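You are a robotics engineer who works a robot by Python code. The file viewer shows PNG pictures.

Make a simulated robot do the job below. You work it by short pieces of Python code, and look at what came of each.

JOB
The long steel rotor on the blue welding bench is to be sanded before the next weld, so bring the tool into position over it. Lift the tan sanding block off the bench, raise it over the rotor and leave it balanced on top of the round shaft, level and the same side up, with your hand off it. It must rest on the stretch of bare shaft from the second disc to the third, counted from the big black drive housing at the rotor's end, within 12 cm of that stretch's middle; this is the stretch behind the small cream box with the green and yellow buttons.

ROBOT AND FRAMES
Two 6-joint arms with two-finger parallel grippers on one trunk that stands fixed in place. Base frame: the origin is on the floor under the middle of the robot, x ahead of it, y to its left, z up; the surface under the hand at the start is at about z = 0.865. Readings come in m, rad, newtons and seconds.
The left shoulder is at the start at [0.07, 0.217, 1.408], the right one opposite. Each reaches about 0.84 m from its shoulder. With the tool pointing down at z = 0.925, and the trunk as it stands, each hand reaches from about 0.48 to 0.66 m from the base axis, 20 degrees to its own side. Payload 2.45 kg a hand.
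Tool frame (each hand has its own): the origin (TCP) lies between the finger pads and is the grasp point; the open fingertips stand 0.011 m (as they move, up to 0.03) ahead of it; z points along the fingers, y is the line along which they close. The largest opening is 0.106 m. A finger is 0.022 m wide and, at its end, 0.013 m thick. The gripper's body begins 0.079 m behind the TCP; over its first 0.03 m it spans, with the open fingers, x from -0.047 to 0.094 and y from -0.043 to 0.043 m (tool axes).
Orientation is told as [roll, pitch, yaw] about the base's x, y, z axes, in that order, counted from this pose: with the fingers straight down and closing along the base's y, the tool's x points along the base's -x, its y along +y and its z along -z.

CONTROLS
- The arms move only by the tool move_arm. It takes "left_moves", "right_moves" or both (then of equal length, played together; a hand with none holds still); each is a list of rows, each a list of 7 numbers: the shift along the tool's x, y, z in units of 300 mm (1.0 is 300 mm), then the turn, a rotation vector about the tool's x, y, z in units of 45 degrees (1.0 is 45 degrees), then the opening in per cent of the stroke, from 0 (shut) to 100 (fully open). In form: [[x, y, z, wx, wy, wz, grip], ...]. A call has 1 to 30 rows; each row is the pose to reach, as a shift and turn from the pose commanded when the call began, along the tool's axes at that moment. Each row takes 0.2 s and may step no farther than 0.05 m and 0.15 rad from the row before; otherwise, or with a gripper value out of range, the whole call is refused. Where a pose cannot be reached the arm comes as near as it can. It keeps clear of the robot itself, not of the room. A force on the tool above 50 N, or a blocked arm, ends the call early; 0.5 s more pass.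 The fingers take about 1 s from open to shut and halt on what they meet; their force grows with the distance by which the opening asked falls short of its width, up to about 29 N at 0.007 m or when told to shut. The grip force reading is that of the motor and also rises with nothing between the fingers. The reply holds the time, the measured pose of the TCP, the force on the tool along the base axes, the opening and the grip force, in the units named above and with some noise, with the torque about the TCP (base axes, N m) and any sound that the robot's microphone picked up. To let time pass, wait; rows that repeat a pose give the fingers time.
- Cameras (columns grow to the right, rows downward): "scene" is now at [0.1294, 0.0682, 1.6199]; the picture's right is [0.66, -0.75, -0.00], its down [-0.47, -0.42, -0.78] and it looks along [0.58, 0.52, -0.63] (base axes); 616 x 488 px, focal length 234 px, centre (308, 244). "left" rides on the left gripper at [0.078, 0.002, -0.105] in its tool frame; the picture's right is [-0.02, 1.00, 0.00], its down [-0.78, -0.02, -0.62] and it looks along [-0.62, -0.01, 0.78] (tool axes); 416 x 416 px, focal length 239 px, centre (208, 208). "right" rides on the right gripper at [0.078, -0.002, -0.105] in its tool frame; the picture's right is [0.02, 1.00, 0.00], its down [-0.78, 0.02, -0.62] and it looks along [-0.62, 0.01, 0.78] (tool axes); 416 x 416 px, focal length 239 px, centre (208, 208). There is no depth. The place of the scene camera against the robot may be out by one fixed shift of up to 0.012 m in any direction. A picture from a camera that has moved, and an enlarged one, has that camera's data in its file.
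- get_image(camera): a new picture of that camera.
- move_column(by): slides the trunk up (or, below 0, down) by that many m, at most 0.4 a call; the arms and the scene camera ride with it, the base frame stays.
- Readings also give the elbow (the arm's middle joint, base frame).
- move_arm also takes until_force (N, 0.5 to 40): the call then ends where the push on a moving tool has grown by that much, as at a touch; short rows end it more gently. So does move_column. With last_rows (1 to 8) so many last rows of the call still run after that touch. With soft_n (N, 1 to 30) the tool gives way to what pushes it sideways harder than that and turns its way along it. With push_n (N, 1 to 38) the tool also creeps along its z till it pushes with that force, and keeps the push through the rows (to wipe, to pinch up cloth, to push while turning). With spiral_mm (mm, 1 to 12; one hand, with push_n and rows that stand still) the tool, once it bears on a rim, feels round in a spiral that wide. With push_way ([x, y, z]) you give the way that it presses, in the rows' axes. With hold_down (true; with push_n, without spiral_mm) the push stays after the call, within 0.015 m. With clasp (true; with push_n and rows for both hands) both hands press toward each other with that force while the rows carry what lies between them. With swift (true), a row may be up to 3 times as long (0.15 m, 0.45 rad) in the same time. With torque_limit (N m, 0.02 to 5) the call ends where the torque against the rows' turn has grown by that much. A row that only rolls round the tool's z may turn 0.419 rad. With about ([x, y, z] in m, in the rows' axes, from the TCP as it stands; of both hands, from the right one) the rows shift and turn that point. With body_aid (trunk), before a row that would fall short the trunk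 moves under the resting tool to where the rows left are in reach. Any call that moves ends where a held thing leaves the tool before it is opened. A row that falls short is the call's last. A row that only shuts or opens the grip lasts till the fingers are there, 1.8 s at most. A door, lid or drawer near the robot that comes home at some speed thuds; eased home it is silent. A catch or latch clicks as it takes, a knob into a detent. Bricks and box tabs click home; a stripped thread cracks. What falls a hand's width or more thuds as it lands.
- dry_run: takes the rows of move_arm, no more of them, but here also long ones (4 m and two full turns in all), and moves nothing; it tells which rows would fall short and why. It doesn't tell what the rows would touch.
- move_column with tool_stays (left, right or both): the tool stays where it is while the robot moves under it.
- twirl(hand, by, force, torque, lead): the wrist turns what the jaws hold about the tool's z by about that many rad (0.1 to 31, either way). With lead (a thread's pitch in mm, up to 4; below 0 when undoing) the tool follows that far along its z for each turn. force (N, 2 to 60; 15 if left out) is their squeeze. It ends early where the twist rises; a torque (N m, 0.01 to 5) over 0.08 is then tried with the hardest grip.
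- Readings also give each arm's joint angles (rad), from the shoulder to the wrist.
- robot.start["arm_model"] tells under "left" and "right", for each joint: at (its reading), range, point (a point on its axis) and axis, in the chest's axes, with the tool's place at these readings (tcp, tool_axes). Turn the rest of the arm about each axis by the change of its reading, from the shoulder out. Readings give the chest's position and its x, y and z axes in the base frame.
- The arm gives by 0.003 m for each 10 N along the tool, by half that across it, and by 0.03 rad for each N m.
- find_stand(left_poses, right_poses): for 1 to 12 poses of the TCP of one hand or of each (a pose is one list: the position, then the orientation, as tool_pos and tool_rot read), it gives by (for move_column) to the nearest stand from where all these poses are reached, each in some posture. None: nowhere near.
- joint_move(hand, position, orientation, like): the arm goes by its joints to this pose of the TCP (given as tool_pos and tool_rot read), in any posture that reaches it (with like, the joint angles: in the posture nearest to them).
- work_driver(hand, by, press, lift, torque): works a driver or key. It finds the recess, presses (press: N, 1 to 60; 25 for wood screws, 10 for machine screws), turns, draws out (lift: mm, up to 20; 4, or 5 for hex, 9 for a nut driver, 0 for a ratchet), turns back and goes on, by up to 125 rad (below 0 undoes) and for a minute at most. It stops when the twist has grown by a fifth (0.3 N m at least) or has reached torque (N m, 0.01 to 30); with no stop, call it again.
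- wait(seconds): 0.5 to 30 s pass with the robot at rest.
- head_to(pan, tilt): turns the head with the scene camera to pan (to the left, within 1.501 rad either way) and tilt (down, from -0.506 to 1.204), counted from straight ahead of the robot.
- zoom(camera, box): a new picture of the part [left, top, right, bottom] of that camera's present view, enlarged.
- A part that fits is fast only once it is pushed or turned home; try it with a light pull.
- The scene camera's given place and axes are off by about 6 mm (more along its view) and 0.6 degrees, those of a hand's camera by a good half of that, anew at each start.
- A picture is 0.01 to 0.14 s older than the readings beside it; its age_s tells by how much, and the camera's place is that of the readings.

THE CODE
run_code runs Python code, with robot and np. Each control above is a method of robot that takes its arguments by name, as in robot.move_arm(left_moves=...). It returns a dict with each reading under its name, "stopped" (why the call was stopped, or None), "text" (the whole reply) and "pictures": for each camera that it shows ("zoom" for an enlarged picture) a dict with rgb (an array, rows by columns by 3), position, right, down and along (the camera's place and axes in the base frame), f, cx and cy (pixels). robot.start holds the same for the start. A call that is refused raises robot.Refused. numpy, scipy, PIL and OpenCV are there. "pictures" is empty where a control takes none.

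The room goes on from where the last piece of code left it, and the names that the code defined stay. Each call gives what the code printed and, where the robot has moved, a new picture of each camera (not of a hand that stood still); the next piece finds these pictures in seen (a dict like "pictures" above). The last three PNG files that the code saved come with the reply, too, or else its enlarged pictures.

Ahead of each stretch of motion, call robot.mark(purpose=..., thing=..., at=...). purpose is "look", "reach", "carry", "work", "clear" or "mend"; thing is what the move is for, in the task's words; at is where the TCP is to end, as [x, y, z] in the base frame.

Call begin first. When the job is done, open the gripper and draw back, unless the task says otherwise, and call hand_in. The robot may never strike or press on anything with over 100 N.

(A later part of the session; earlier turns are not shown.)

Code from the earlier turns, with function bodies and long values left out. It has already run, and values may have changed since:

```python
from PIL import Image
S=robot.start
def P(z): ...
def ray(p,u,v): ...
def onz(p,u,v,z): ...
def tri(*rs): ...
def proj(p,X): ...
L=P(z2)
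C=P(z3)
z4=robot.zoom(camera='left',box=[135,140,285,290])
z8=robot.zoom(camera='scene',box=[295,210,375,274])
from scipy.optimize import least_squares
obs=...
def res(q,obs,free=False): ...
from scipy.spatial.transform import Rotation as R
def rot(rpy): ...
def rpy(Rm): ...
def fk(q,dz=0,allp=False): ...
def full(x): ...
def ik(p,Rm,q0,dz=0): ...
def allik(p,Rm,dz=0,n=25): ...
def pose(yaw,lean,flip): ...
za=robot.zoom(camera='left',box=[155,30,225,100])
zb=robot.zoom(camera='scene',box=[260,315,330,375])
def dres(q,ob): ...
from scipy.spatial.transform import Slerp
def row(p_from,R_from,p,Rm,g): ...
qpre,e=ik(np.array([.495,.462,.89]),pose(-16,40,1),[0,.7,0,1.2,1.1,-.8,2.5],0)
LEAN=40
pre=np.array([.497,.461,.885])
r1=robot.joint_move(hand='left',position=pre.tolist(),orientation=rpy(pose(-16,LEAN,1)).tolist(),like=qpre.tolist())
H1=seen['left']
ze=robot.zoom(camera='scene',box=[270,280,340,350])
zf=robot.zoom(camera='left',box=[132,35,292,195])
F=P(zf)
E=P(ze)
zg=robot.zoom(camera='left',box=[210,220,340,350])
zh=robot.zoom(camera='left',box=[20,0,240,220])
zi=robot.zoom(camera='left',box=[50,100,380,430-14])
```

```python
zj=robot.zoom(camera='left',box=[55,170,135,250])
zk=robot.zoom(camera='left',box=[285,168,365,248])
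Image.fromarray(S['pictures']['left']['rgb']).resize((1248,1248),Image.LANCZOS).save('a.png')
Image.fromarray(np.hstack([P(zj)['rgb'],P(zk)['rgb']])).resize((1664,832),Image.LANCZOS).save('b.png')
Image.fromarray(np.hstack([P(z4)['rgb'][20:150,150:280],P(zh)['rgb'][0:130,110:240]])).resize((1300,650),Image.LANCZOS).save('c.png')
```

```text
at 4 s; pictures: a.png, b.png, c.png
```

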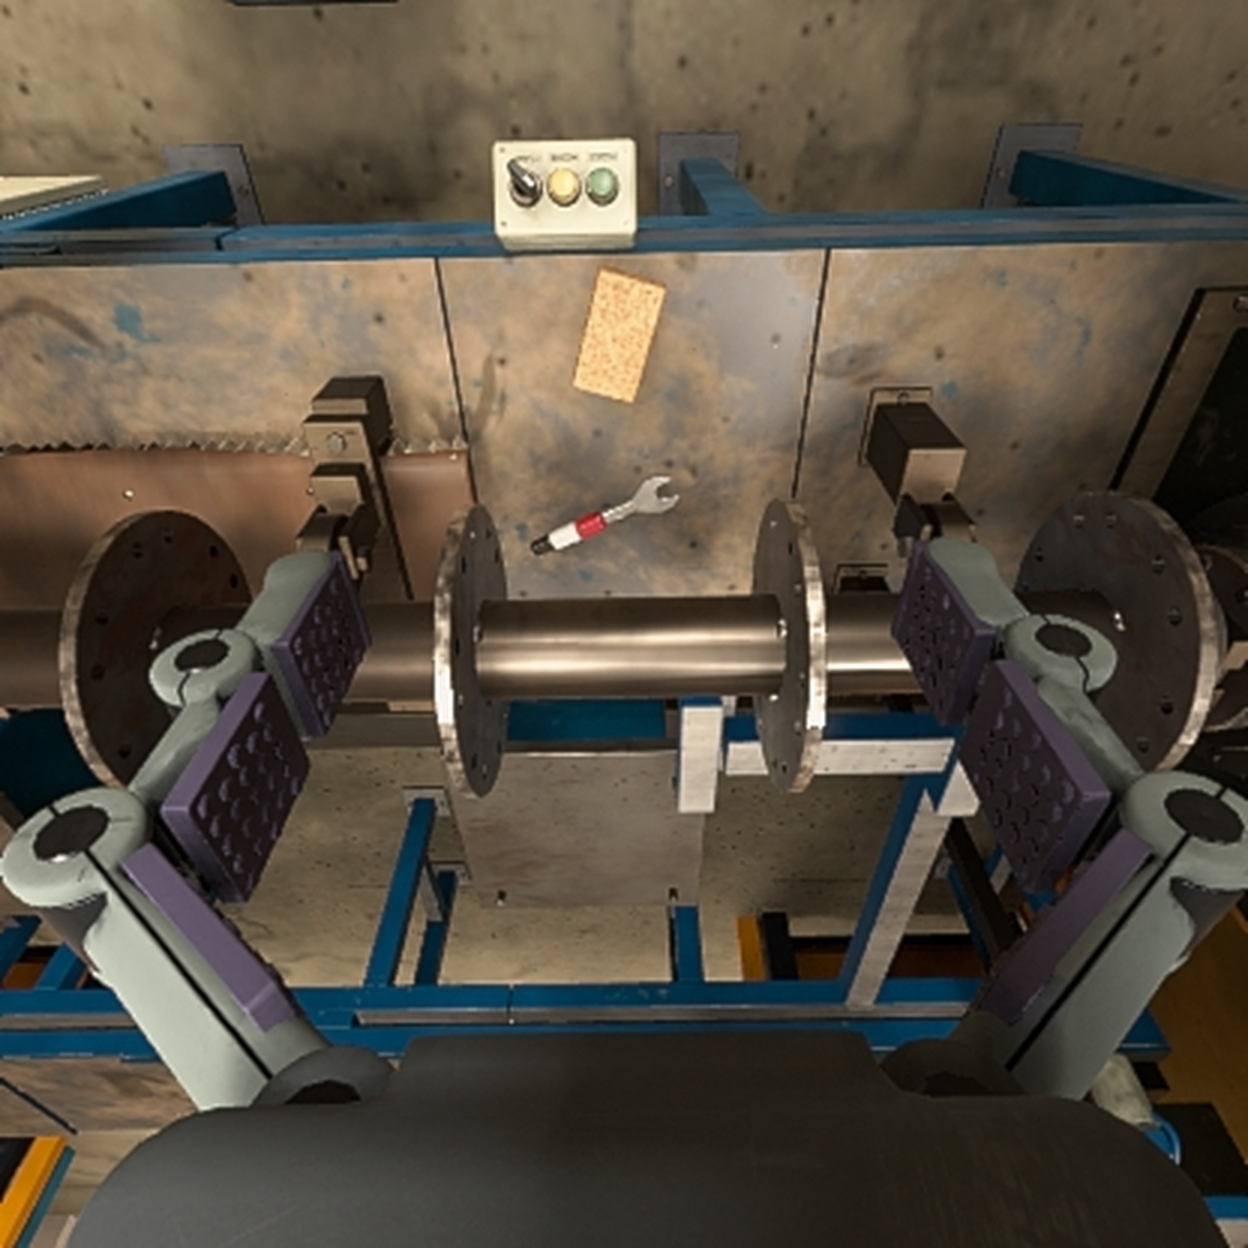

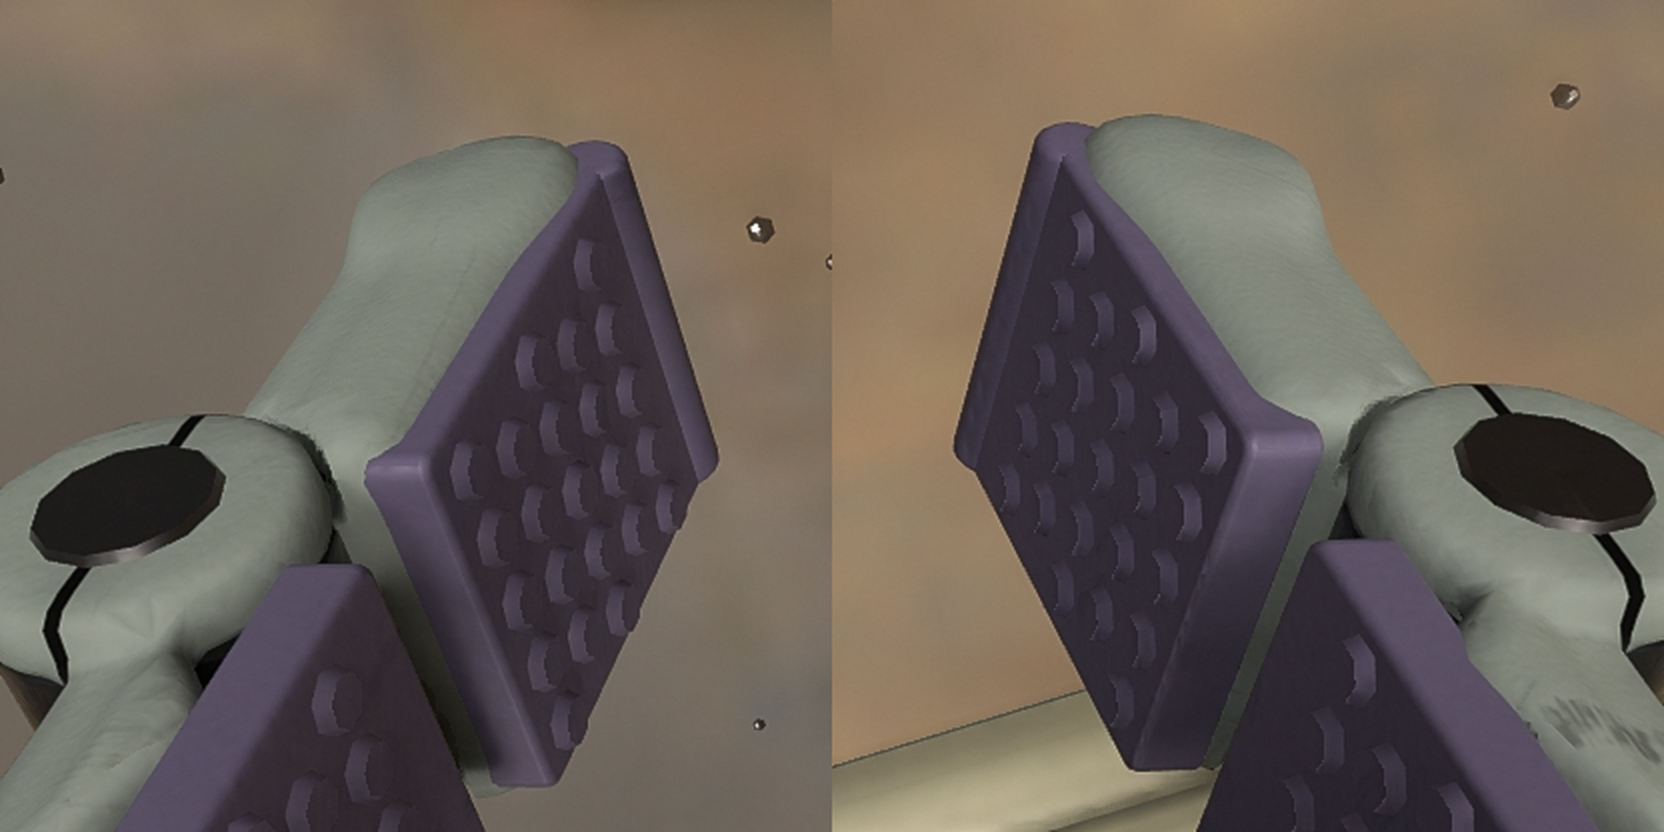

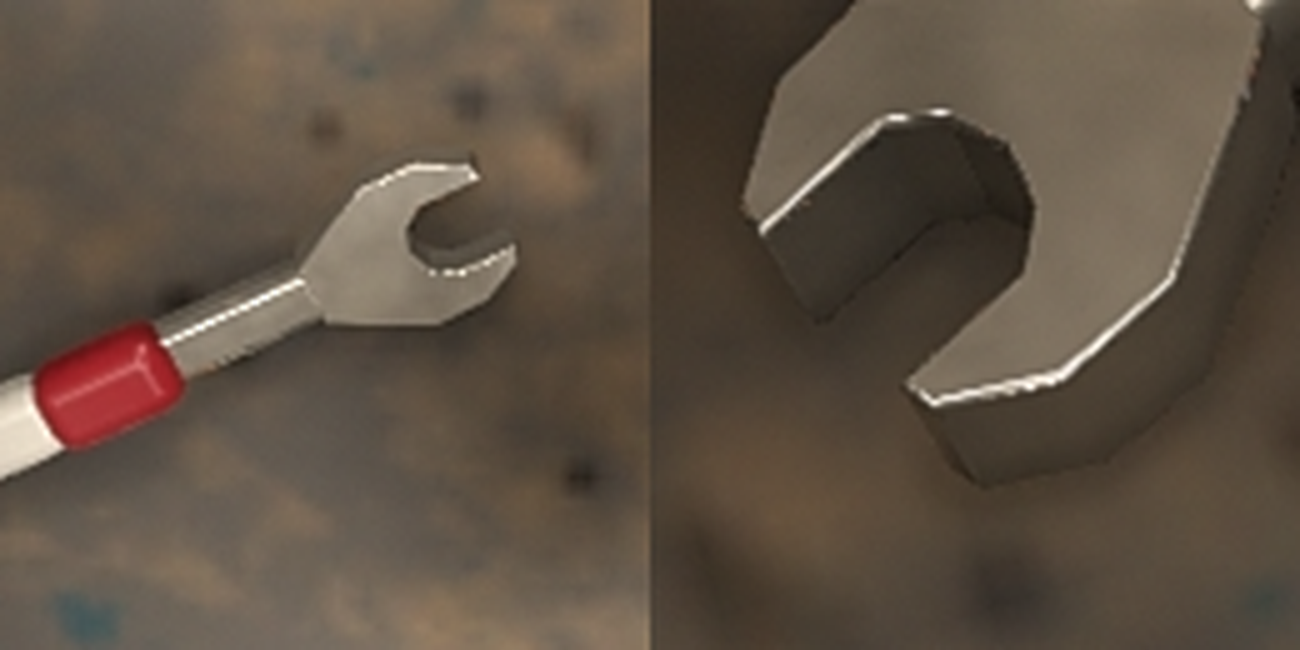

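```python
def nrm(p,u,v): return np.array([(u-p['cx'])/p['f'],(v-p['cy'])/p['f']])
def camR(p):
    A=np.array([p['right'],p['down'],p['along']]).T;U,_,Vt=np.linalg.svd(A);return U@Vt
views={'L0':('l',S['pictures']['left']),'L1':('l',H1),'C':('s',S['pictures']['scene']),'R0':('r',S['pictures']['right'])}
ZA,ZB,ZG,ZH,ZI,Z4,Z8=map(P,(za,zb,zg,zh,zi,z4,z8))
pts=[ # (on bench?, observations)
(1,[('L0',nrm(L,75,283)),('C',nrm(C,428,283)),('L1',nrm(F,369.5,249.5))]),
(1,[('L0',nrm(L,63,347)),('C',nrm(C,474,255)),('L1',nrm(F,366,156))]),
(1,[('L0',nrm(L,48,340)),('L1',nrm(F,387,159))]),
(1,[('L0',nrm(L,313,315)),('L1',nrm(F,32,297))]),
(1,[('L0',nrm(L,366.5,247)),('C',nrm(C,230,160)),('L1',nrm(ZH,204.5,363.5))]),
(1,[('L0',nrm(L,378,119)),('C',nrm(C,157,219)),('L1',nrm(ZI,117.5,211))]),
(1,[('L0',nrm(L,303,96.5)),('L1',nrm(ZI,167.5,211))]),
(0,[('L0',nrm(ZA,320,259)),('C',nrm(ZB,232,129)),('L1',nrm(ZG,65.5,213))]),
(0,[('L0',nrm(ZA,318,112)),('C',nrm(ZB,158,242)),('L1',nrm(ZG,104,336))]),
(0,[('L0',nrm(ZA,78,264)),('C',nrm(ZB,401,276))]),
(0,[('L0',nrm(ZA,72,119)),('C',nrm(ZB,324,398))]),
(0,[('L0',nrm(Z4,150+480/5,20+178/5)),('C',nrm(C,395,40)),('L1',nrm(ZH,110+(906-650)/5,383/5))]),
(0,[('L0',nrm(Z4,150+514/5,20+245/5)),('C',nrm(C,402,17)),('L1',nrm(ZH,110+(762-650)/5,234/5))]),
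(0,[('L0',nrm(Z4,348,192)),('C',nrm(Z8,82,189))]),
(0,[('L0',nrm(Z4,253.5,362)),('C',nrm(Z8,592,124))]),
(0,[('L0',nrm(Z4,285.5,361.5)),('C',nrm(Z8,533,100))]),
]
J,K=P(zj),P(zk)
fing=[(nrm(J,425/2,467/2),nrm(K,418/2,447/2)),(nrm(J,601/2,174/2),nrm(K,231/2,156/2)),(nrm(J,350,239),nrm(K,71,234)),(nrm(J,64,250),nrm(K,362,233.5))]
# block corners (sx,sy,top)
blk=[(0,'L0',(-1,-1,1),nrm(L,177,86)),(0,'L0',(-1,1,1),nrm(L,309,126)),(0,'L0',(1,1,1),nrm(L,244,353)),(0,'L0',(1,-1,1),nrm(L,125,319)),
(0,'C',(-1,-1,1),nrm(C,241,310)),(0,'C',(-1,1,1),nrm(C,190,228)),(0,'C',(1,1,1),nrm(C,349,145)),(0,'C',(1,-1,1),nrm(C,405,217)),(0,'C',(-1,-1,0),nrm(C,247,333)),(0,'C',(1,-1,0),nrm(C,403,245)),
(1,'C',(1,1,1),nrm(E,429,104)),(1,'C',(1,-1,1),nrm(E,488,173)),(1,'C',(-1,1,1),nrm(E,277,182)),(1,'C',(-1,-1,0),nrm(E,335,284)),(1,'C',(1,-1,0),nrm(E,485,201)),
(1,'L1',(1,1,1),nrm(F,113,31)),(1,'L1',(1,-1,1),nrm(F,304,29)),(1,'L1',(-1,1,1),nrm(F,113,374)),(1,'L1',(-1,-1,1),nrm(F,310,372))]
edges=[(v,nrm(p,*uv)) for v,(p,l) in zip(['L0','C','R0'],obs) for uv in l]
T1=np.array(r1['left_tool_pos']);RT1=rot(r1['left_tool_rot'])
def mk():
    par={'l':np.zeros(7),'s':np.zeros(7),'r':np.zeros(7),'zb':np.array([.79]),'dim':np.array([.11,.062,.025]),'b0':np.array([.529,.452,-.28]),'b1':np.array([.571,.435,-.28]),'sh':np.array([.73,1.025,.0445,0.])}
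    for v in views: par['v'+v]=np.zeros(6)
    for i,(b,o) in enumerate(pts):
        par['p%d'%i]=tri(*[(np.array(views[v][1]['position']),camR(views[v][1])@np.r_[n,1]/np.linalg.norm(np.r_[n,1])) for v,n in o])[0]
    for i in range(len(fing)): par['f%d'%i]=np.array([0.005,.053,0.])
    return par
def cam(par,v):
    c,p=views[v];A=camR(p);e=par[c];w=par['v'+v]
    return np.array(p['position'])+A@(e[:3]+w[:3]),A@R.from_rotvec(e[3:6]+w[3:]).as_matrix(),e[6]
def pj(c,X):
    d=c[1].T@(X-c[0]);n=d[:2]/d[2];return n*(1+c[2]*n@n)
def rayc(c,n):
    m=n.copy()
    for _ in range(4): m=n/(1+c[2]*m@m)
    d=c[1]@np.r_[m,1];return c[0],d/np.linalg.norm(d)
SG=.001
extra=[]
def resid(par):
    cs={v:cam(par,v) for v in views};o=[]
    o+=[par['l']/np.r_[[.003]*3,[.005]*3,.01],par['r']/np.r_[[.003]*3,[.005]*3,.01],par['s']/np.r_[[.008]*3,[.009]*3,.01]]
    for v in views:o.append(par['v'+v]/np.r_[[.001]*3,[.002]*3])
    for i,(b,ob) in enumerate(pts):
        X=par['p%d'%i]
        if b:o.append((X[2]-.0005-par['zb'])/.0005)
        for v,n in ob:o.append((pj(cs[v],X)-n)/SG)
    for i,(a,b) in enumerate(fing):
        X=par['f%d'%i]
        o.append((pj(cs['L1'],T1+RT1@(X*[1,-1,1]))-a)/.002);o.append((pj(cs['L1'],T1+RT1@X)-b)/.002)
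        if i<3:o.append([(X[1]-.0535)/.001])
    for k,v,(sx,sy,t),n in blk:
        b=par['b%d'%k];d=par['dim'];X=np.r_[b[:2],par['zb']]+R.from_euler('z',b[2]).apply([sx*d[0]/2,sy*d[1]/2,t*d[2]])
        o.append((pj(cs[v],X)-n)/(.003 if v!='L0' and v!='C' else .0012))
    x0,z0,r,s=par['sh'];a=np.array([s,1,0]);c=np.array([x0,.46,z0]);o.append([s/.02])
    for v,n in edges:
        oo,d=rayc(cs[v],n);m=np.cross(d,a);m/=np.linalg.norm(m);o.append([(abs((c-oo)@m)-r)/.0005])
    for fn in extra:o+=fn(par,cs)
    return np.concatenate([np.ravel(x) for x in o])
def solve():
    par=mk();ks=list(par);sz=np.cumsum([0]+[len(par[k]) for k in ks])
    un=lambda x:{k:x[sz[i]:sz[i+1]] for i,k in enumerate(ks)}
    s=least_squares(lambda x:resid(un(x)),np.concatenate([par[k] for k in ks]),x_scale=.01,loss='soft_l1',f_scale=2)
    sd=un(np.sqrt(np.diag(np.linalg.inv(s.jac.T@s.jac))));par=un(s.x)
    for k in ks:
        if k[0]!='p':print(k,par[k],'+-',sd[k])
    print('rms',np.sqrt(np.mean(s.fun**2)),np.abs(s.fun).max());return par
par=solve()
```

```text
l [-0.0006 -0.0046  0.0003  0.0028  0.0012 -0.0019  0.0014] +- [0.0011 0.0019 0.0025 0.0032 0.0024 0.0019 0.0058]
s [-0.0054 -0.0047 -0.0159 -0.0055 -0.004   0.0043 -0.001 ] +- [0.0047 0.0037 0.0032 0.004  0.0049 0.0032 0.0095]
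r [ 0.     -0.001  -0.0001  0.0007  0.0004  0.0047 -0.0001] +- [0.003  0.0021 0.0027 0.0047 0.0049 0.0037 0.01  ]
zb [0.7934] +- [0.003]
dim [0.1091 0.0611 0.0279] +- [0.0006 0.0005 0.001 ]
b0 [ 0.5176  0.4527 -0.2839] +- [0.0016 0.0006 0.0056]
b1 [ 0.5741  0.4353 -0.2866] +- [0.0017 0.0006 0.0046]
sh [ 0.7232  1.0254  0.0446 -0.0018] +- [0.0036 0.0039 0.0004 0.0032]
vL0 [-0.0001 -0.0002  0.0002  0.0003 -0.0003 -0.0006] +- [0.0009 0.001  0.001  0.0019 0.0018 0.0016]
vL1 [ 0.     -0.0002 -0.0002  0.0001  0.0004  0.0003] +- [0.0009 0.001  0.001  0.002  0.0019 0.0016]
vC [-0.0001 -0.0001 -0.0002 -0.0003 -0.0002  0.0002] +- [0.001 0.001 0.001 0.002 0.002 0.002]
vR0 [ 0.     -0.0001 -0.      0.0001  0.0001  0.0007] +- [0.001 0.001 0.001 0.002 0.002 0.002]
f0 [ 0.0095  0.0535 -0.0154] +- [0.0021 0.001  0.0032]
f1 [0.0089 0.0535 0.0097] +- [0.0021 0.001  0.0035]
f2 [-0.0125  0.0535  0.0099] +- [0.0023 0.001  0.0035]
f3 [ 0.0052  0.0701 -0.0121] +- [0.0386 0.036  0.0458]
rms 0.40310630053736396 1.9844896357988093
at 4 s; pictures: none, as the robot has not moved
```

```python
from scipy.interpolate import CubicSpline, PchipInterpolator
cmd=[pre.copy(),pose(-16,LEAN,1)]
def ease(n): 
    t=np.arange(1,n+1)/n;return t*t*(3-2*t)
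def line(p,Rm,n,g0,g1):
    sl=Slerp([0,1],R.from_matrix([cmd[1],Rm]))
    return [row(cmd[0],cmd[1],cmd[0]+(np.array(p)-cmd[0])*s,sl(s).as_matrix(),g0+(g1-g0)*s) for s in ease(n)]
G=np.array([.566,.4377,.8265]);RG=pose(-16.4,LEAN,1)
rows=line(G,RG,7,100,85)
print(ik(G,RG,qpre));print(robot.dry_run(left_moves=rows)['text'])
im=robot.get_image(camera='left')['pictures']['left']['rgb'];print(np.abs(im.astype(float)-H1['rgb'])[30:200,160:270].mean())
```

```text
(array([ 0.3721,  0.4648,  0.    ,  0.5945,  1.273 , -0.6553,  1.8849]), np.float64(6.494174219812984e-11))
every row is in reach
4.126417112299465
at 4 s; pictures: scene
```

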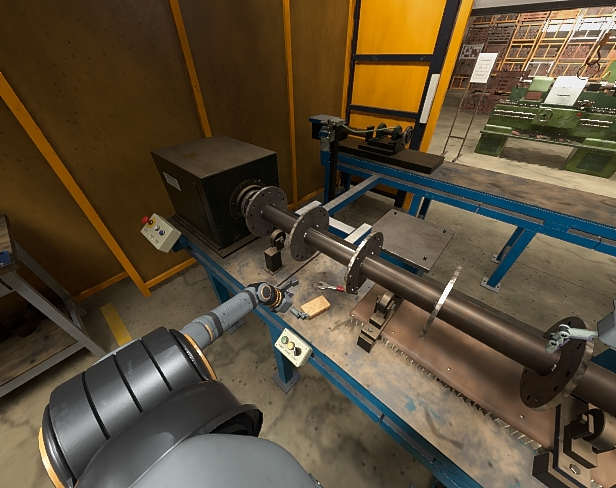

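```python
robot.mark(purpose='reach',thing='tan sanding block',at=G.tolist())
r2=robot.move_arm(left_moves=line(G,RG,7,100,80));cmd=[G.copy(),RG]
def show(r): print('\n'.join(l for l in r['text'].split('\n') if not l.startswith(('right_j','right_e','right_t','right_f','right_g','chest a','head'))),r['stopped'])
show(r2)
```

```text
time: 5.6
left_tool_pos: [0.5674, 0.4368, 0.8274]
left_tool_rot: [0.004, 0.695, 2.861]
left_contact_force: [1.1, -0.4, 0.0]
left_torque: [0.02, 0.0, -0.01]
left_finger_gap: 0.0861
left_grasp_force: 0.0
left_joint angles: [0.335, 0.473, 0.0, 0.663, 1.244, -0.661, 1.944]
left_elbow: [0.1844, 0.349, 1.1692]
right_contact_force: [0.0, -0.1, -0.2]
left joints allow a turn about the tool's z of: [4.887, -1.047]
trunk travel left (down, up): [-0.881, 0.059]
chest position: [0.0048, 0.0012, 1.4075] None
at 6 s; pictures: scene, left
```

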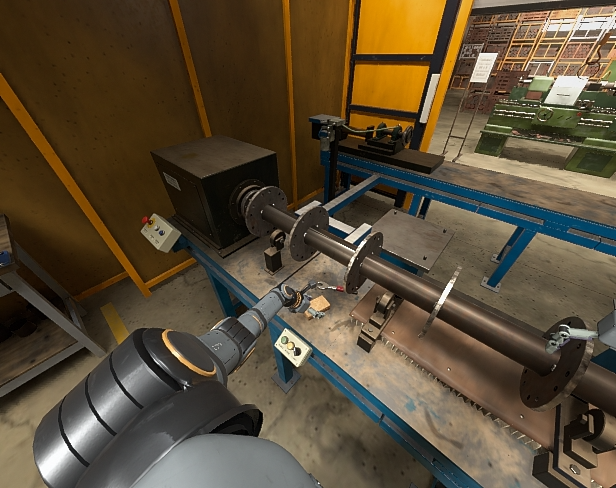

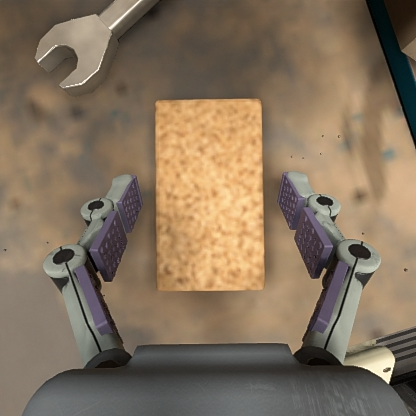

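```python
H2=seen['left'];Z2=P(robot.zoom(camera='left',box=[100,85,320,305]));Z2b=P(robot.zoom(camera='left',box=[265,110,365,210]));Z2c=P(robot.zoom(camera='left',box=[20,10,120,110]))
robot.mark(purpose='reach',thing='tan sanding block',at=G.tolist())
r3=robot.move_arm(left_moves=[[0,0,0,0,0,0,48]]);show(r3)
```

```text
time: 6.6
left_tool_pos: [0.5674, 0.4365, 0.8276]
left_tool_rot: [0.004, 0.693, 2.863]
left_contact_force: [-0.6, 0.1, -0.1]
left_mean force: [0.2, -0.02, 0.23]
left_torque: [0.05, -0.04, 0.0]
left_finger_gap: 0.0619
left_grasp_force: 27.8
left_joint angles: [0.335, 0.471, 0.0, 0.663, 1.241, -0.661, 1.948]
left_elbow: [0.1844, 0.349, 1.1692]
right_contact_force: [0.2, 0.1, 0.2]
right_mean force: [-0.06, -0.19, 0.16]
left joints allow a turn about the tool's z of: [4.887, -1.047]
trunk travel left (down, up): [-0.881, 0.059]
chest position: [0.0044, 0.0013, 1.4075] None
at 7 s; pictures: scene, left, 040_zoom.png, 041_zoom.png, 042_zoom.png
```

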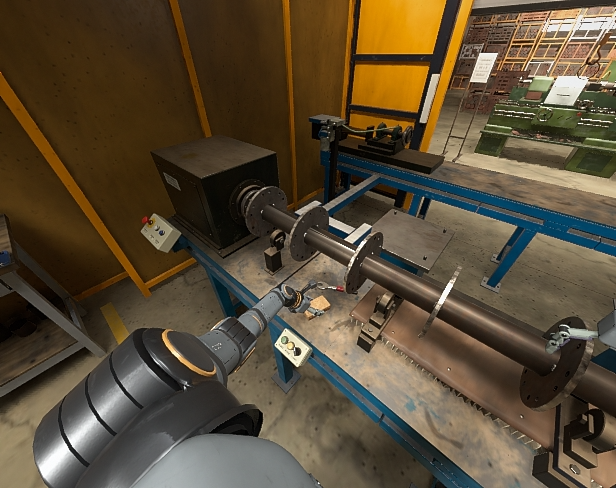

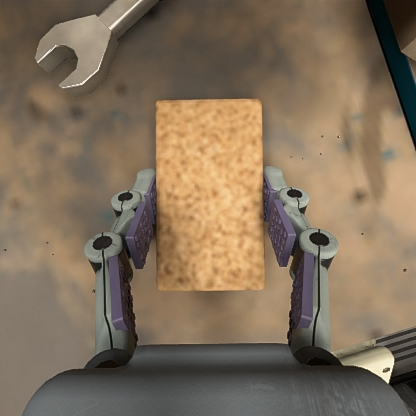

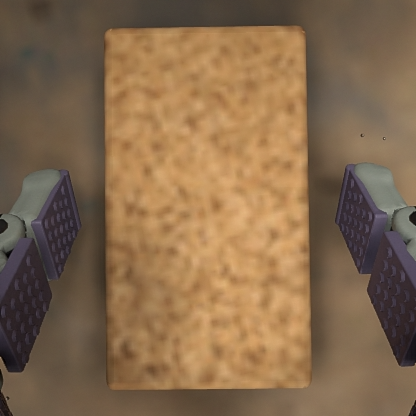

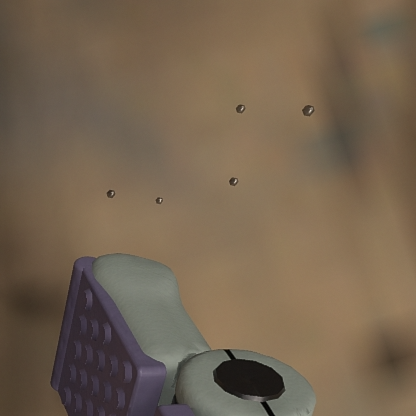

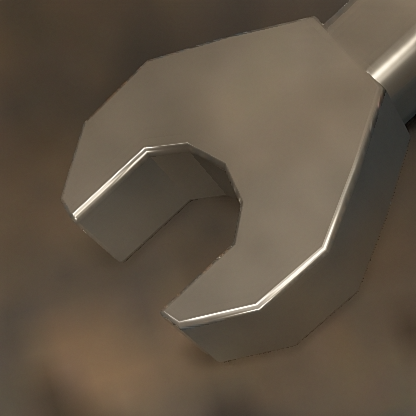

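```python
H3=seen['left'];Z3=P(robot.zoom(camera='left',box=[100,85,320,305]))
views['L2']=('l',H2)
pts[1][1].append(('L2',nrm(Z2b,111,194)));pts[2][1].append(('L2',nrm(Z2b,159.5,200.5)))
pts[11][1].append(('L2',nrm(Z2c,162,311)));pts[12][1].append(('L2',nrm(Z2c,75,220)))
blk+=[(1,'L2',(1,1,1),nrm(Z2,105,28.5)),(1,'L2',(1,-1,1),nrm(Z2,305.5,26)),(1,'L2',(-1,1,1),nrm(Z2,107,390)),(1,'L2',(-1,-1,1),nrm(Z2,312,388))]
extra=[lambda par,cs:[[(par['f1'][0]+par['f2'][0])/.001],[(par['dim'][1]-.062)/.0007]]]
par=solve()
def spline(way,n):
    way=np.array(way);d=np.r_[0,np.cumsum(np.linalg.norm(np.diff(way[:,:3],axis=0),axis=1))]
    return PchipInterpolator(d,way)(ease(n)*d[-1])
way=[[*G,-16.4],[.567,.4377,.90,-16.4],[.573,.438,1.0,-16.4],[.59,.44,1.085,-15],[.63,.446,1.132,-11],[.68,.455,1.137,-4.5],[.716,.46,1.12,0]]
path=spline(way,20);q=np.array(r3['left_joint angles'])
for w in path:
    q,e=ik(w[:3],pose(w[3],LEAN,1),q)
    dx=max(par['sh'][0]-(w[0]+.07),0);dz=max(w[2]-.034-par['sh'][1],par['sh'][1]-w[2],0)
    print(w,q,round(e,4),'gap',round(np.hypot(dx,dz)-.0446,3))
rows=[row(cmd[0],cmd[1],w[:3],pose(w[3],LEAN,1),48) for w in path]
print(robot.dry_run(left_moves=rows)['text'])
```

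```text
l [-0.0007 -0.0052 -0.0009  0.0015  0.0014 -0.0015  0.0004] +- [0.0008 0.0018 0.0023 0.0028 0.0023 0.0018 0.0056]
s [-0.0057 -0.0041 -0.0171 -0.004  -0.0037  0.0041 -0.001 ] +- [0.0044 0.0036 0.0031 0.0038 0.0046 0.0032 0.0095]
r [ 0.     -0.0006 -0.0006  0.0005  0.0004  0.0049 -0.0003] +- [0.003  0.002  0.0027 0.0047 0.0049 0.0037 0.01  ]
zb [0.7943] +- [0.0025]
dim [0.1092 0.0613 0.0276] +- [0.0005 0.0004 0.0008]
b0 [ 0.5176  0.4528 -0.2838] +- [0.0015 0.0006 0.0056]
b1 [ 0.5743  0.4351 -0.2867] +- [0.0016 0.0005 0.0032]
sh [ 0.7236  1.026   0.0447 -0.0014] +- [0.0035 0.0039 0.0004 0.0032]
vL0 [-0.0001  0.      0.0002  0.     -0.0003 -0.0008] +- [0.0009 0.001  0.001  0.0019 0.0018 0.0016]
vL1 [ 0.0001 -0.     -0.0002 -0.0001  0.0003 -0.0002] +- [0.0007 0.0007 0.0007 0.0019 0.0017 0.0014]
vC [-0.0001 -0.0001 -0.0002 -0.0002 -0.0002  0.0002] +- [0.001 0.001 0.001 0.002 0.002 0.002]
vR0 [ 0.     -0.0001 -0.0001  0.0001  0.0001  0.0007] +- [0.001 0.001 0.001 0.002 0.002 0.002]
vL2 [-0.0001 -0.0005 -0.0001  0.0003  0.0002  0.0007] +- [0.0007 0.0008 0.0008 0.0019 0.0018 0.0017]
f0 [ 0.0105  0.0535 -0.0162] +- [0.0017 0.001  0.0031]
f1 [0.0104 0.0531 0.008 ] +- [0.0012 0.001  0.0031]
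f2 [-0.0107  0.053   0.008 ] +- [0.0013 0.0009 0.003 ]
f3 [ 0.0062  0.0702 -0.013 ] +- [0.0399 0.0372 0.0473]
rms 0.41619902608914866 2.141457247843873
[  0.566    0.4377   0.8295 -16.4   ] [ 0.3571  0.4692  0.      0.6261  1.2586 -0.6604  1.9133] 0.0 gap 0.171
[  0.566    0.4377   0.8381 -16.4   ] [ 0.3203  0.4817  0.      0.7051  1.2238 -0.675   1.9844] 0.0 gap 0.163
[  0.5661   0.4377   0.8516 -16.4   ] [ 0.2748  0.5017  0.      0.8082  1.1813 -0.6974  2.0773] 0.0 gap 0.15
[  0.5664   0.4377   0.8695 -16.4   ] [ 0.2287  0.5287  0.      0.92    1.1405 -0.7263  2.1778] 0.0 gap 0.135
[  0.5668   0.4377   0.8911 -16.4   ] [ 0.1864  0.5627  0.      1.0323  1.1066 -0.76    2.2787] 0.0 gap 0.116
[  0.5674   0.4377   0.9158 -16.4   ] [ 0.1504  0.6035  0.      1.1403  1.0825 -0.797   2.3763] 0.0 gap 0.095
[  0.5687   0.4378   0.9431 -16.4   ] [ 0.1236  0.6502  0.      1.2394  1.0689 -0.8363  2.4679] 0.0 gap 0.074
[  0.5706   0.4379   0.9721 -16.4   ] [ 0.1074  0.7013  0.      1.3273  1.0656 -0.8768  2.5521] 0.0 gap 0.054
[  0.5732   0.438    1.0022 -16.3988] [ 0.1027  0.7546  0.      1.4025  1.0714 -0.9181  2.6276] 0.0 gap 0.039
[  0.5773   0.4384   1.0336 -16.1524] [ 0.113   0.8059  0.      1.4643  1.0787 -0.9623  2.6996] 0.0 gap 0.032
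[  0.5837   0.4392   1.0644 -15.5679] [ 0.1444  0.844   0.      1.5059  1.0791 -1.0125  2.763 ] 0.0 gap 0.025
[  0.5928   0.4404   1.0918 -14.7488] [ 0.1989  0.8564  0.      1.5209  1.0647 -1.0702  2.8077] 0.0 gap 0.024
[  0.6104   0.4429   1.1186 -13.0622] [ 0.3024  0.823   0.      1.4943  1.0071 -1.1503  2.8375] 0.0 gap 0.028
[  0.6315   0.4462   1.1323 -10.8348] [ 0.4115  0.7565  0.      1.4278  0.9197 -1.2061  2.8434] 0.0 gap 0.031
[ 0.6551  0.4506  1.1357 -7.8129] [ 0.5151  0.6791  0.      1.3314  0.8139 -1.2242  2.8449] 0.0 gap 0.031
[ 0.6773  0.4546  1.137  -4.8524] [ 0.6085  0.6139  0.      1.2285  0.7179 -1.2185  2.8482] 0.0 gap 0.032
[ 0.6938  0.4571  1.1339 -2.7542] [ 0.6753  0.5676  0.      1.1372  0.6504 -1.1947  2.8466] 0.0 gap 0.029
[ 0.7059  0.4587  1.1273 -1.2434] [ 0.7222  0.5339  0.      1.0568  0.6038 -1.1607  2.8421] 0.0 gap 0.023
[ 0.7134  0.4597  1.1219 -0.3177] [ 0.7522  0.5135  0.      1.0006  0.5761 -1.1339  2.8384] 0.0 gap 0.017
[0.716 0.46  1.12  0.   ] [ 0.763   0.5066  0.      0.98    0.5668 -1.1237  2.837 ] 0.0 gap 0.015
every row is in reach
at 7 s; pictures: scene, 045_zoom.png
```

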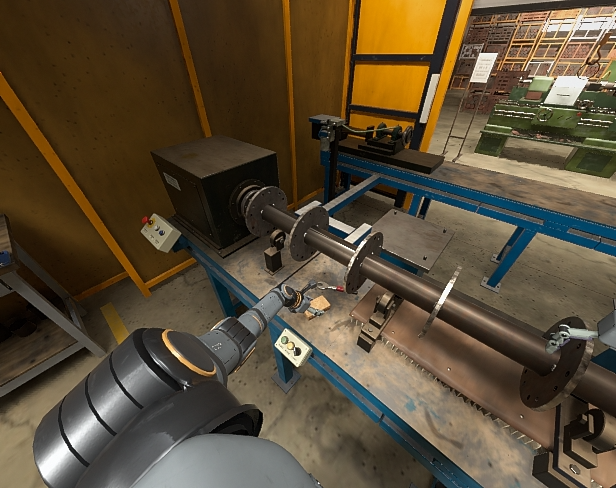

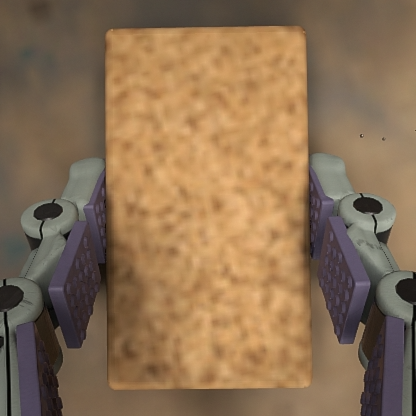

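```python
way=[[*G,-16.4],[.566,.4377,.90,-16.4],[.569,.438,1.0,-16.4],[.584,.44,1.088,-15],[.627,.446,1.137,-11],[.68,.455,1.142,-4.5],[.716,.46,1.125,0]]
path=spline(way,20)
rows=[row(cmd[0],cmd[1],w[:3],pose(w[3],LEAN,1),48) for w in path]
t=robot.dry_run(left_moves=rows)['text'];print(t)
if t.startswith('every'):
    robot.mark(purpose='carry',thing='tan sanding block',at=[.716,.46,1.104])
    r4=robot.move_arm(left_moves=rows);cmd=[path[-1,:3].copy(),pose(0,LEAN,1)];show(r4)
    Z4a=P(robot.zoom(camera='left',box=[100,85,320,305]))
    Z4s=P(robot.zoom(camera='scene',box=[280,185,400,290]))
```

```text
every row is in reach
time: 11.7
left_tool_pos: [0.7165, 0.4603, 1.1247]
left_tool_rot: [-0.003, 0.696, 3.136]
left_contact_force: [0.0, 0.0, -0.5]
left_torque: [-0.03, 0.0, 0.02]
left_finger_gap: 0.0619
left_grasp_force: 27.7
left_joint angles: [0.744, 0.518, 0.0, 1.037, 0.572, -1.155, 2.859]
left_elbow: [0.2661, 0.3628, 1.2414]
right_contact_force: [-0.7, 0.0, -0.1]
left joints allow a turn about the tool's z of: [5.76, 0.0]
trunk travel left (down, up): [-0.881, 0.059]
chest position: [0.0053, 0.0015, 1.4075] None
at 12 s; pictures: scene, left, 050_zoom.png, 051_zoom.png
```

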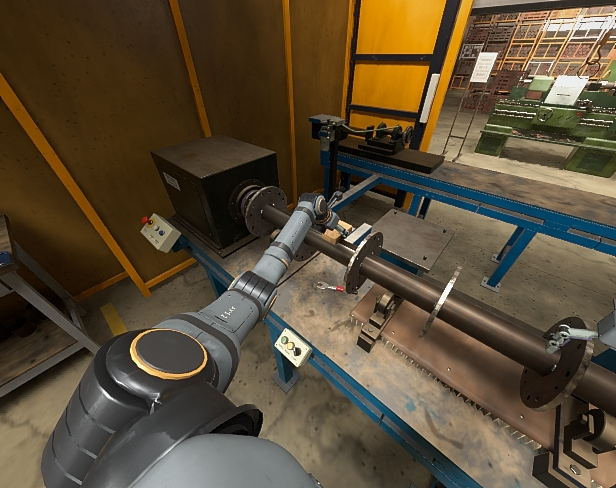

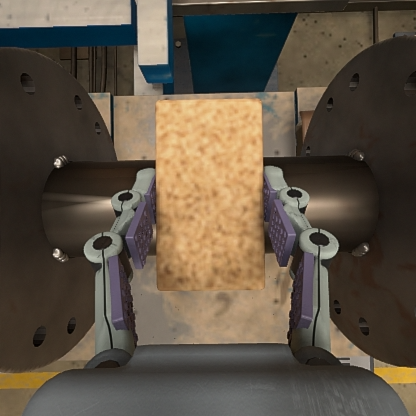

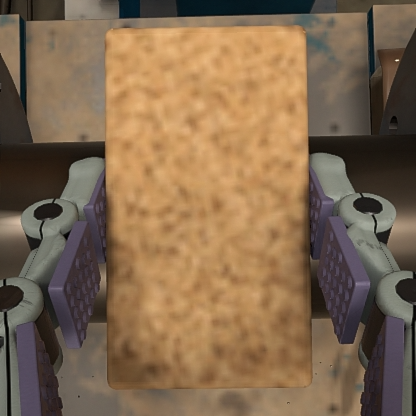

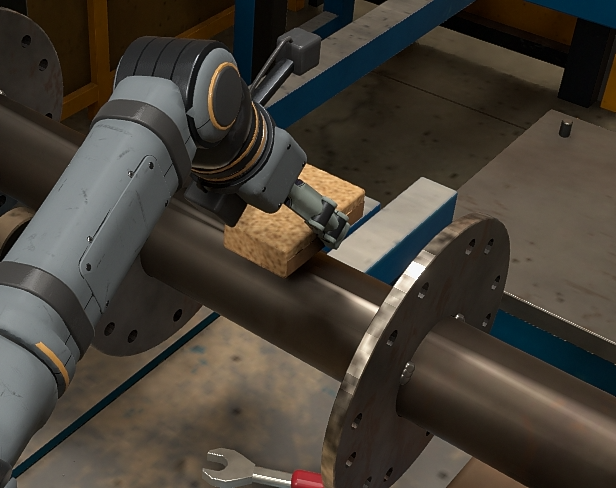

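```python
H4=seen['left']
boxes=[[100,125,170,195],[250,122,320,192],[110,225,180,295],[245,222,315,292],[140,65,210,135],[210,65,280,135],[140,255,210,325],[210,255,280,325]]
ZZ=[P(robot.zoom(camera='left',box=b)) for b in boxes]
Image.fromarray(np.vstack([np.hstack([z['rgb'] for z in ZZ[:2]]),np.hstack([z['rgb'] for z in ZZ[2:4]])])).save('a.png')
Image.fromarray(np.vstack([np.hstack([z['rgb'] for z in ZZ[4:6]]),np.hstack([z['rgb'] for z in ZZ[6:]])])).save('b.png')
for z in [H4]+ZZ: print(z['position'],z['along'],z['right'],z['f'],z['cx'],z['cy'])
for z in [H2,Z2,H3,Z3]: print(z['position'],z['along'],z['right'])
```

```text
[0.7082 0.4566 1.2546] [ 0.0263  0.0142 -0.9996] [-0.0185 -0.9997 -0.0147] 238.9 208.0 208.0
[0.7082 0.4566 1.2546] [ 0.0263  0.0142 -0.9996] [-0.0185 -0.9997 -0.0147] 1419.7 641.8 493.3
[0.7082 0.4566 1.2546] [ 0.0263  0.0142 -0.9996] [-0.0185 -0.9997 -0.0147] 1419.7 -249.6 511.1
[0.7082 0.4566 1.2546] [ 0.0263  0.0142 -0.9996] [-0.0185 -0.9997 -0.0147] 1419.7 582.4 -101.0
[0.7082 0.4566 1.2546] [ 0.0263  0.0142 -0.9996] [-0.0185 -0.9997 -0.0147] 1419.7 -219.9 -83.2
[0.7082 0.4566 1.2546] [ 0.0263  0.0142 -0.9996] [-0.0185 -0.9997 -0.0147] 1419.7 404.1 849.8
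[0.7082 0.4566 1.2546] [ 0.0263  0.0142 -0.9996] [-0.0185 -0.9997 -0.0147] 1419.7 -11.9 849.8
[0.7082 0.4566 1.2546] [ 0.0263  0.0142 -0.9996] [-0.0185 -0.9997 -0.0147] 1419.7 404.1 -279.3
[0.7082 0.4566 1.2546] [ 0.0263  0.0142 -0.9996] [-0.0185 -0.9997 -0.0147] 1419.7 -11.9 -279.3
[0.5578 0.4386 0.9566] [ 0.0244  0.0055 -0.9997] [-0.2945 -0.9556 -0.0126]
[0.5578 0.4386 0.9566] [ 0.0244  0.0055 -0.9997] [-0.2945 -0.9556 -0.0126]
[0.5579 0.4383 0.9569] [ 0.024   0.0056 -0.9997] [-0.2942 -0.9557 -0.0125]
[0.5579 0.4383 0.9569] [ 0.024   0.0056 -0.9997] [-0.2942 -0.9557 -0.0125]
at 12 s; pictures: a.png, b.png
```

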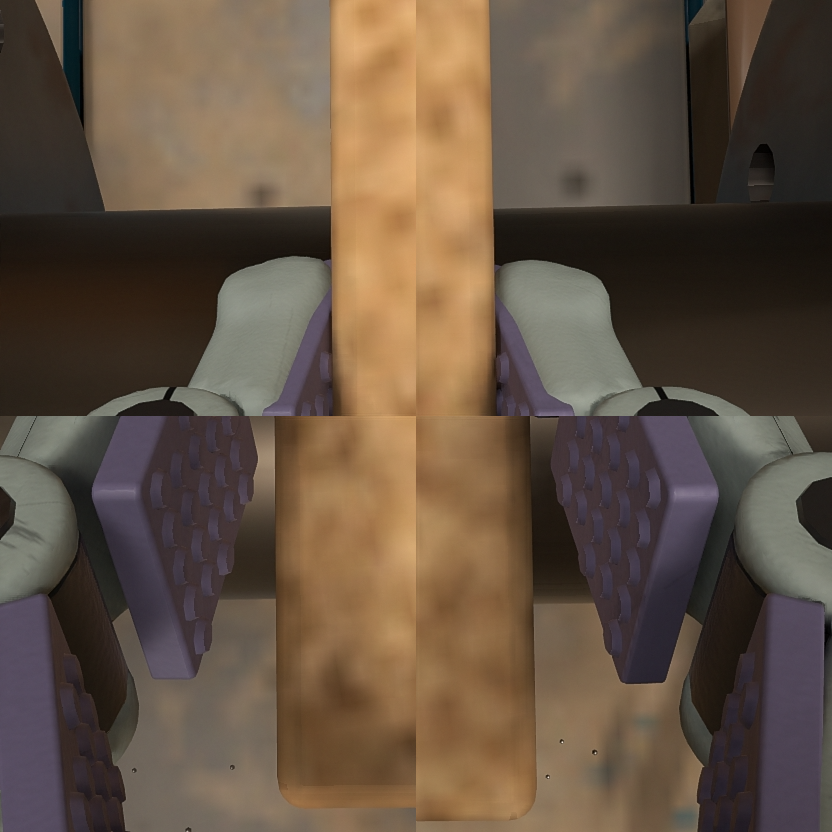

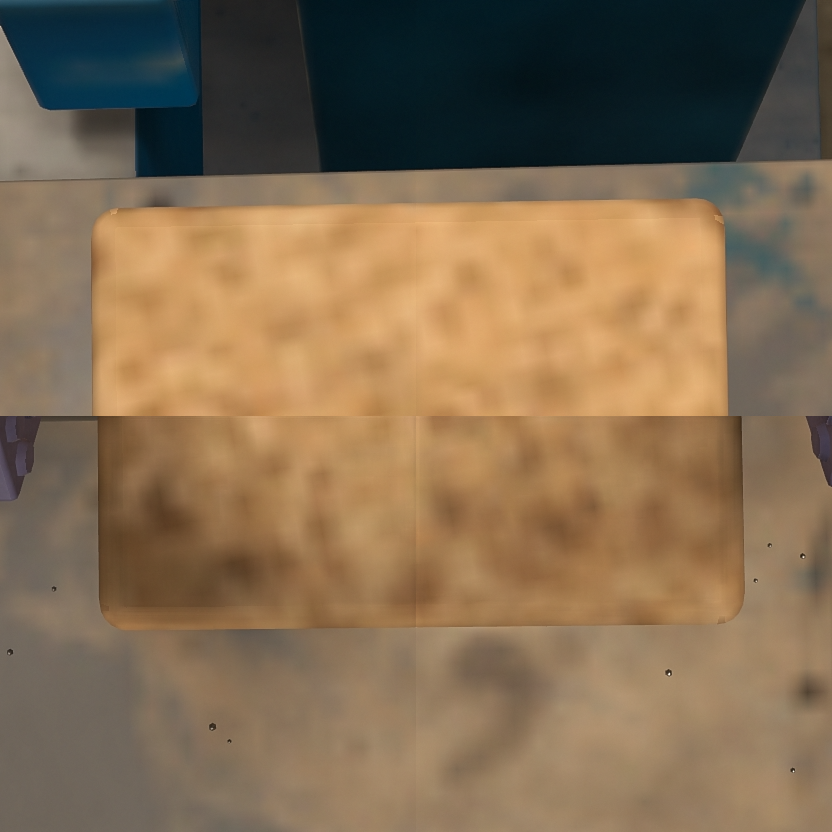

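```python
views['L4']=('l',H4);par['vL4']=np.zeros(6);c4=cam(par,'L4')
for i in range(7):
    n=pj(c4,par['p%d'%i]);print(i,n*ZZ[6]['f']+[ZZ[6]['cx'],ZZ[6]['cy']+416])
def edge(z,u,v,w=6,hw=6):
    a=z['rgb'][v-w:v+w+1,u-hw:u+hw].astype(float).mean(1);g=np.linalg.norm(np.diff(a,axis=0),axis=1);k=g.argmax()
    lo,hi=max(k-1,0),min(k+2,len(g));return u,v-w+1+(np.arange(lo,hi)*g[lo:hi]).sum()/g[lo:hi].sum()
e4=[(0,130,210),(0,310,207),(1,95,207),(1,260,204),(2,240,183),(2,262,183),(3,135,187),(3,170,186)]
e4=[(i,)+edge(ZZ[i],u,v) for i,u,v in e4];print(e4)
b4=[(4,200,207),(4,400,203),(5,20,203),(5,200,200),(6,200,213),(6,400,211),(7,20,211),(7,220,208)]
b4=[(i,)+edge(ZZ[i],u,v) for i,u,v in b4];print(b4)
pts[0][1].append(('L4',nrm(ZZ[7],252.5,257)));pts[4][1].append(('L4',nrm(ZZ[6],212.5,311)))
edges+=[('L4',nrm(ZZ[i],u,v)) for i,u,v in e4]
par=solve()
c4=cam(par,'L4')
T2=np.array(r3['left_tool_pos']);RT2=rot(r3['left_tool_rot']);T4=np.array(r4['left_tool_pos']);RT4=rot(r4['left_tool_rot'])
Bt=RT2.T@(np.r_[par['b1'][:2],par['zb']]-T2);Nt=RT2.T@[0,0,1]
print('block bottom centre',T4+RT4@Bt,'normal',RT4@Nt)
zt=(T4+RT4@Bt)[2]+par['dim'][2]
ee=[]
for i,u,v in b4:
    o,d=rayc(c4,nrm(ZZ[i],u,v));ee.append(o+d*(zt-o[2])/d[2])
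ee=np.array(ee);print(ee,ee.mean(0))
```

```text
0 [666.1437 676.7075]
1 [691.429  573.1213]
2 [713.8631 583.453 ]
3 [289.1116 621.419 ]
4 [210.4765 729.7897]
5 [204.7099 914.1684]
6 [314.8285 946.623 ]
[(0, 130, np.float64(210.87143533725748)), (0, 310, np.float64(206.28362430196103)), (1, 95, np.float64(208.31184132851257)), (1, 260, np.float64(204.71250167095488)), (2, 240, np.float64(183.28347021108075)), (2, 262, np.float64(182.91600210607464)), (3, 135, np.float64(187.61753026314273)), (3, 170, np.float64(187.1873953861935))]
[(4, 200, np.float64(206.9493683181298)), (4, 400, np.float64(203.18162945531188)), (5, 20, np.float64(203.08991307792212)), (5, 200, np.float64(199.92439742068308)), (6, 200, np.float64(213.93509456517864)), (6, 400, np.float64(211.8646210351854)), (7, 20, np.float64(211.0117439834506)), (7, 220, np.float64(209.0064161994311))]
l [-0.0008 -0.006   0.0003  0.0006  0.0012 -0.0014 -0.001 ] +- [0.0008 0.0015 0.0019 0.0023 0.0021 0.0017 0.0053]
s [-0.0056 -0.0044 -0.0174 -0.0046 -0.0032  0.0035 -0.0007] +- [0.0043 0.0035 0.003  0.0037 0.0045 0.0031 0.0094]
r [ 0.     -0.0004 -0.0018  0.0003  0.0005  0.0042 -0.0008] +- [0.003  0.0019 0.0024 0.0047 0.0049 0.0035 0.01  ]
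zb [0.7929] +- [0.0021]
dim [0.1093 0.0613 0.0277] +- [0.0005 0.0004 0.0008]
b0 [ 0.5185  0.4525 -0.2837] +- [0.0012 0.0005 0.0056]
b1 [ 0.5752  0.4349 -0.2867] +- [0.0012 0.0004 0.0031]
sh [ 0.7212  1.0286  0.0445 -0.0025] +- [0.0015 0.0022 0.0002 0.0025]
vL0 [-0.0001  0.0001  0.     -0.0001 -0.0003 -0.0011] +- [0.0009 0.001  0.0009 0.0018 0.0017 0.0015]
vL1 [ 0.0002 -0.0002 -0.0002  0.0002  0.0004 -0.0003] +- [0.0007 0.0007 0.0007 0.0018 0.0017 0.0014]
vC [-0.0001 -0.0001 -0.0002 -0.0002 -0.0002  0.0002] +- [0.001 0.001 0.001 0.002 0.002 0.002]
vR0 [ 0.     -0.     -0.0002  0.0001  0.0001  0.0006] +- [0.001 0.001 0.001 0.002 0.002 0.002]
vL2 [-0.0001 -0.0007 -0.0002  0.0004  0.0003  0.0006] +- [0.0007 0.0007 0.0007 0.0019 0.0018 0.0017]
vL4 [-0.0001  0.0003  0.0004 -0.0004 -0.0001  0.0005] +- [0.0008 0.0008 0.0008 0.0017 0.0017 0.0017]
f0 [ 0.0105  0.0535 -0.0148] +- [0.0017 0.001  0.0027]
f1 [0.0104 0.0531 0.0095] +- [0.0012 0.001  0.0027]
f2 [-0.0107  0.053   0.0094] +- [0.0013 0.0009 0.0025]
f3 [ 0.0065  0.0699 -0.0118] +- [0.038  0.0354 0.045 ]
rms 0.41122130210796976 2.174438536295899
block bottom centre [0.7245 0.461  1.0901] normal [-0.003  -0.0054  1.    ]
[[0.7806 0.478  1.1178]
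 [0.7805 0.4585 1.1178]
 [0.7804 0.455  1.1178]
 [0.7803 0.4375 1.1178]
 [0.6709 0.4795 1.1178]
 [0.6708 0.4604 1.1178]
 [0.6708 0.457  1.1178]
 [0.6708 0.438  1.1178]] [0.7256 0.458  1.1178]
at 12 s; pictures: none, as the robot has not moved
```

```python
def shaft_x(c,far,near,r=.0445):
    # centre of a circle of radius r tangent to both silhouette rays (x-z plane)
    af=np.mean([np.arctan2(rayc(c,n)[1][0],-rayc(c,n)[1][2]) for n in far]);an=np.mean([np.arctan2(rayc(c,n)[1][0],-rayc(c,n)[1][2]) for n in near])
    D=r/np.sin((af-an)/2);a=(af+an)/2;return c[0][0]+D*np.sin(a),c[0][2]-D*np.cos(a)
sx=shaft_x(c4,[nrm(ZZ[i],u,v) for i,u,v in e4[:4]],[nrm(ZZ[i],u,v) for i,u,v in e4[4:]]);print(sx)
off=ee.mean(0)[0]-sx[0];print(off)
tgt=cmd[0]+[-off,0,-.012]
robot.mark(purpose='carry',thing='tan sanding block',at=(tgt+[0,0,-.005]).tolist())
r5=robot.move_arm(left_moves=line(tgt,cmd[1],3,48,48));cmd[0]=tgt;show(r5)
def measure():
    ZZ=[P(robot.zoom(camera='left',box=b)) for b in boxes]
    Image.fromarray(np.vstack([np.hstack([z['rgb'] for z in ZZ[:2]]),np.hstack([z['rgb'] for z in ZZ[2:4]])])).save('a.png')
    Image.fromarray(np.vstack([np.hstack([z['rgb'] for z in ZZ[4:6]]),np.hstack([z['rgb'] for z in ZZ[6:]])])).save('b.png')
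    return ZZ
Z5=measure()
```

```text
(np.float64(0.7212103150113356), np.float64(1.0289586401426647))
0.0044152477138046375
time: 12.7
left_tool_pos: [0.7118, 0.4603, 1.1131]
left_tool_rot: [-0.003, 0.696, 3.136]
left_contact_force: [0.4, 0.5, -0.5]
left_torque: [0.03, 0.0, -0.04]
left_finger_gap: 0.0619
left_grasp_force: 28.0
left_joint angles: [0.716, 0.522, 0.0, 1.042, 0.583, -1.133, 2.857]
left_elbow: [0.2611, 0.3657, 1.234]
right_contact_force: [0.2, -0.4, -0.3]
left joints allow a turn about the tool's z of: [5.76, 0.0]
trunk travel left (down, up): [-0.881, 0.059]
chest position: [0.0052, 0.0016, 1.4075] None
at 13 s; pictures: scene, left, a.png, b.png
```

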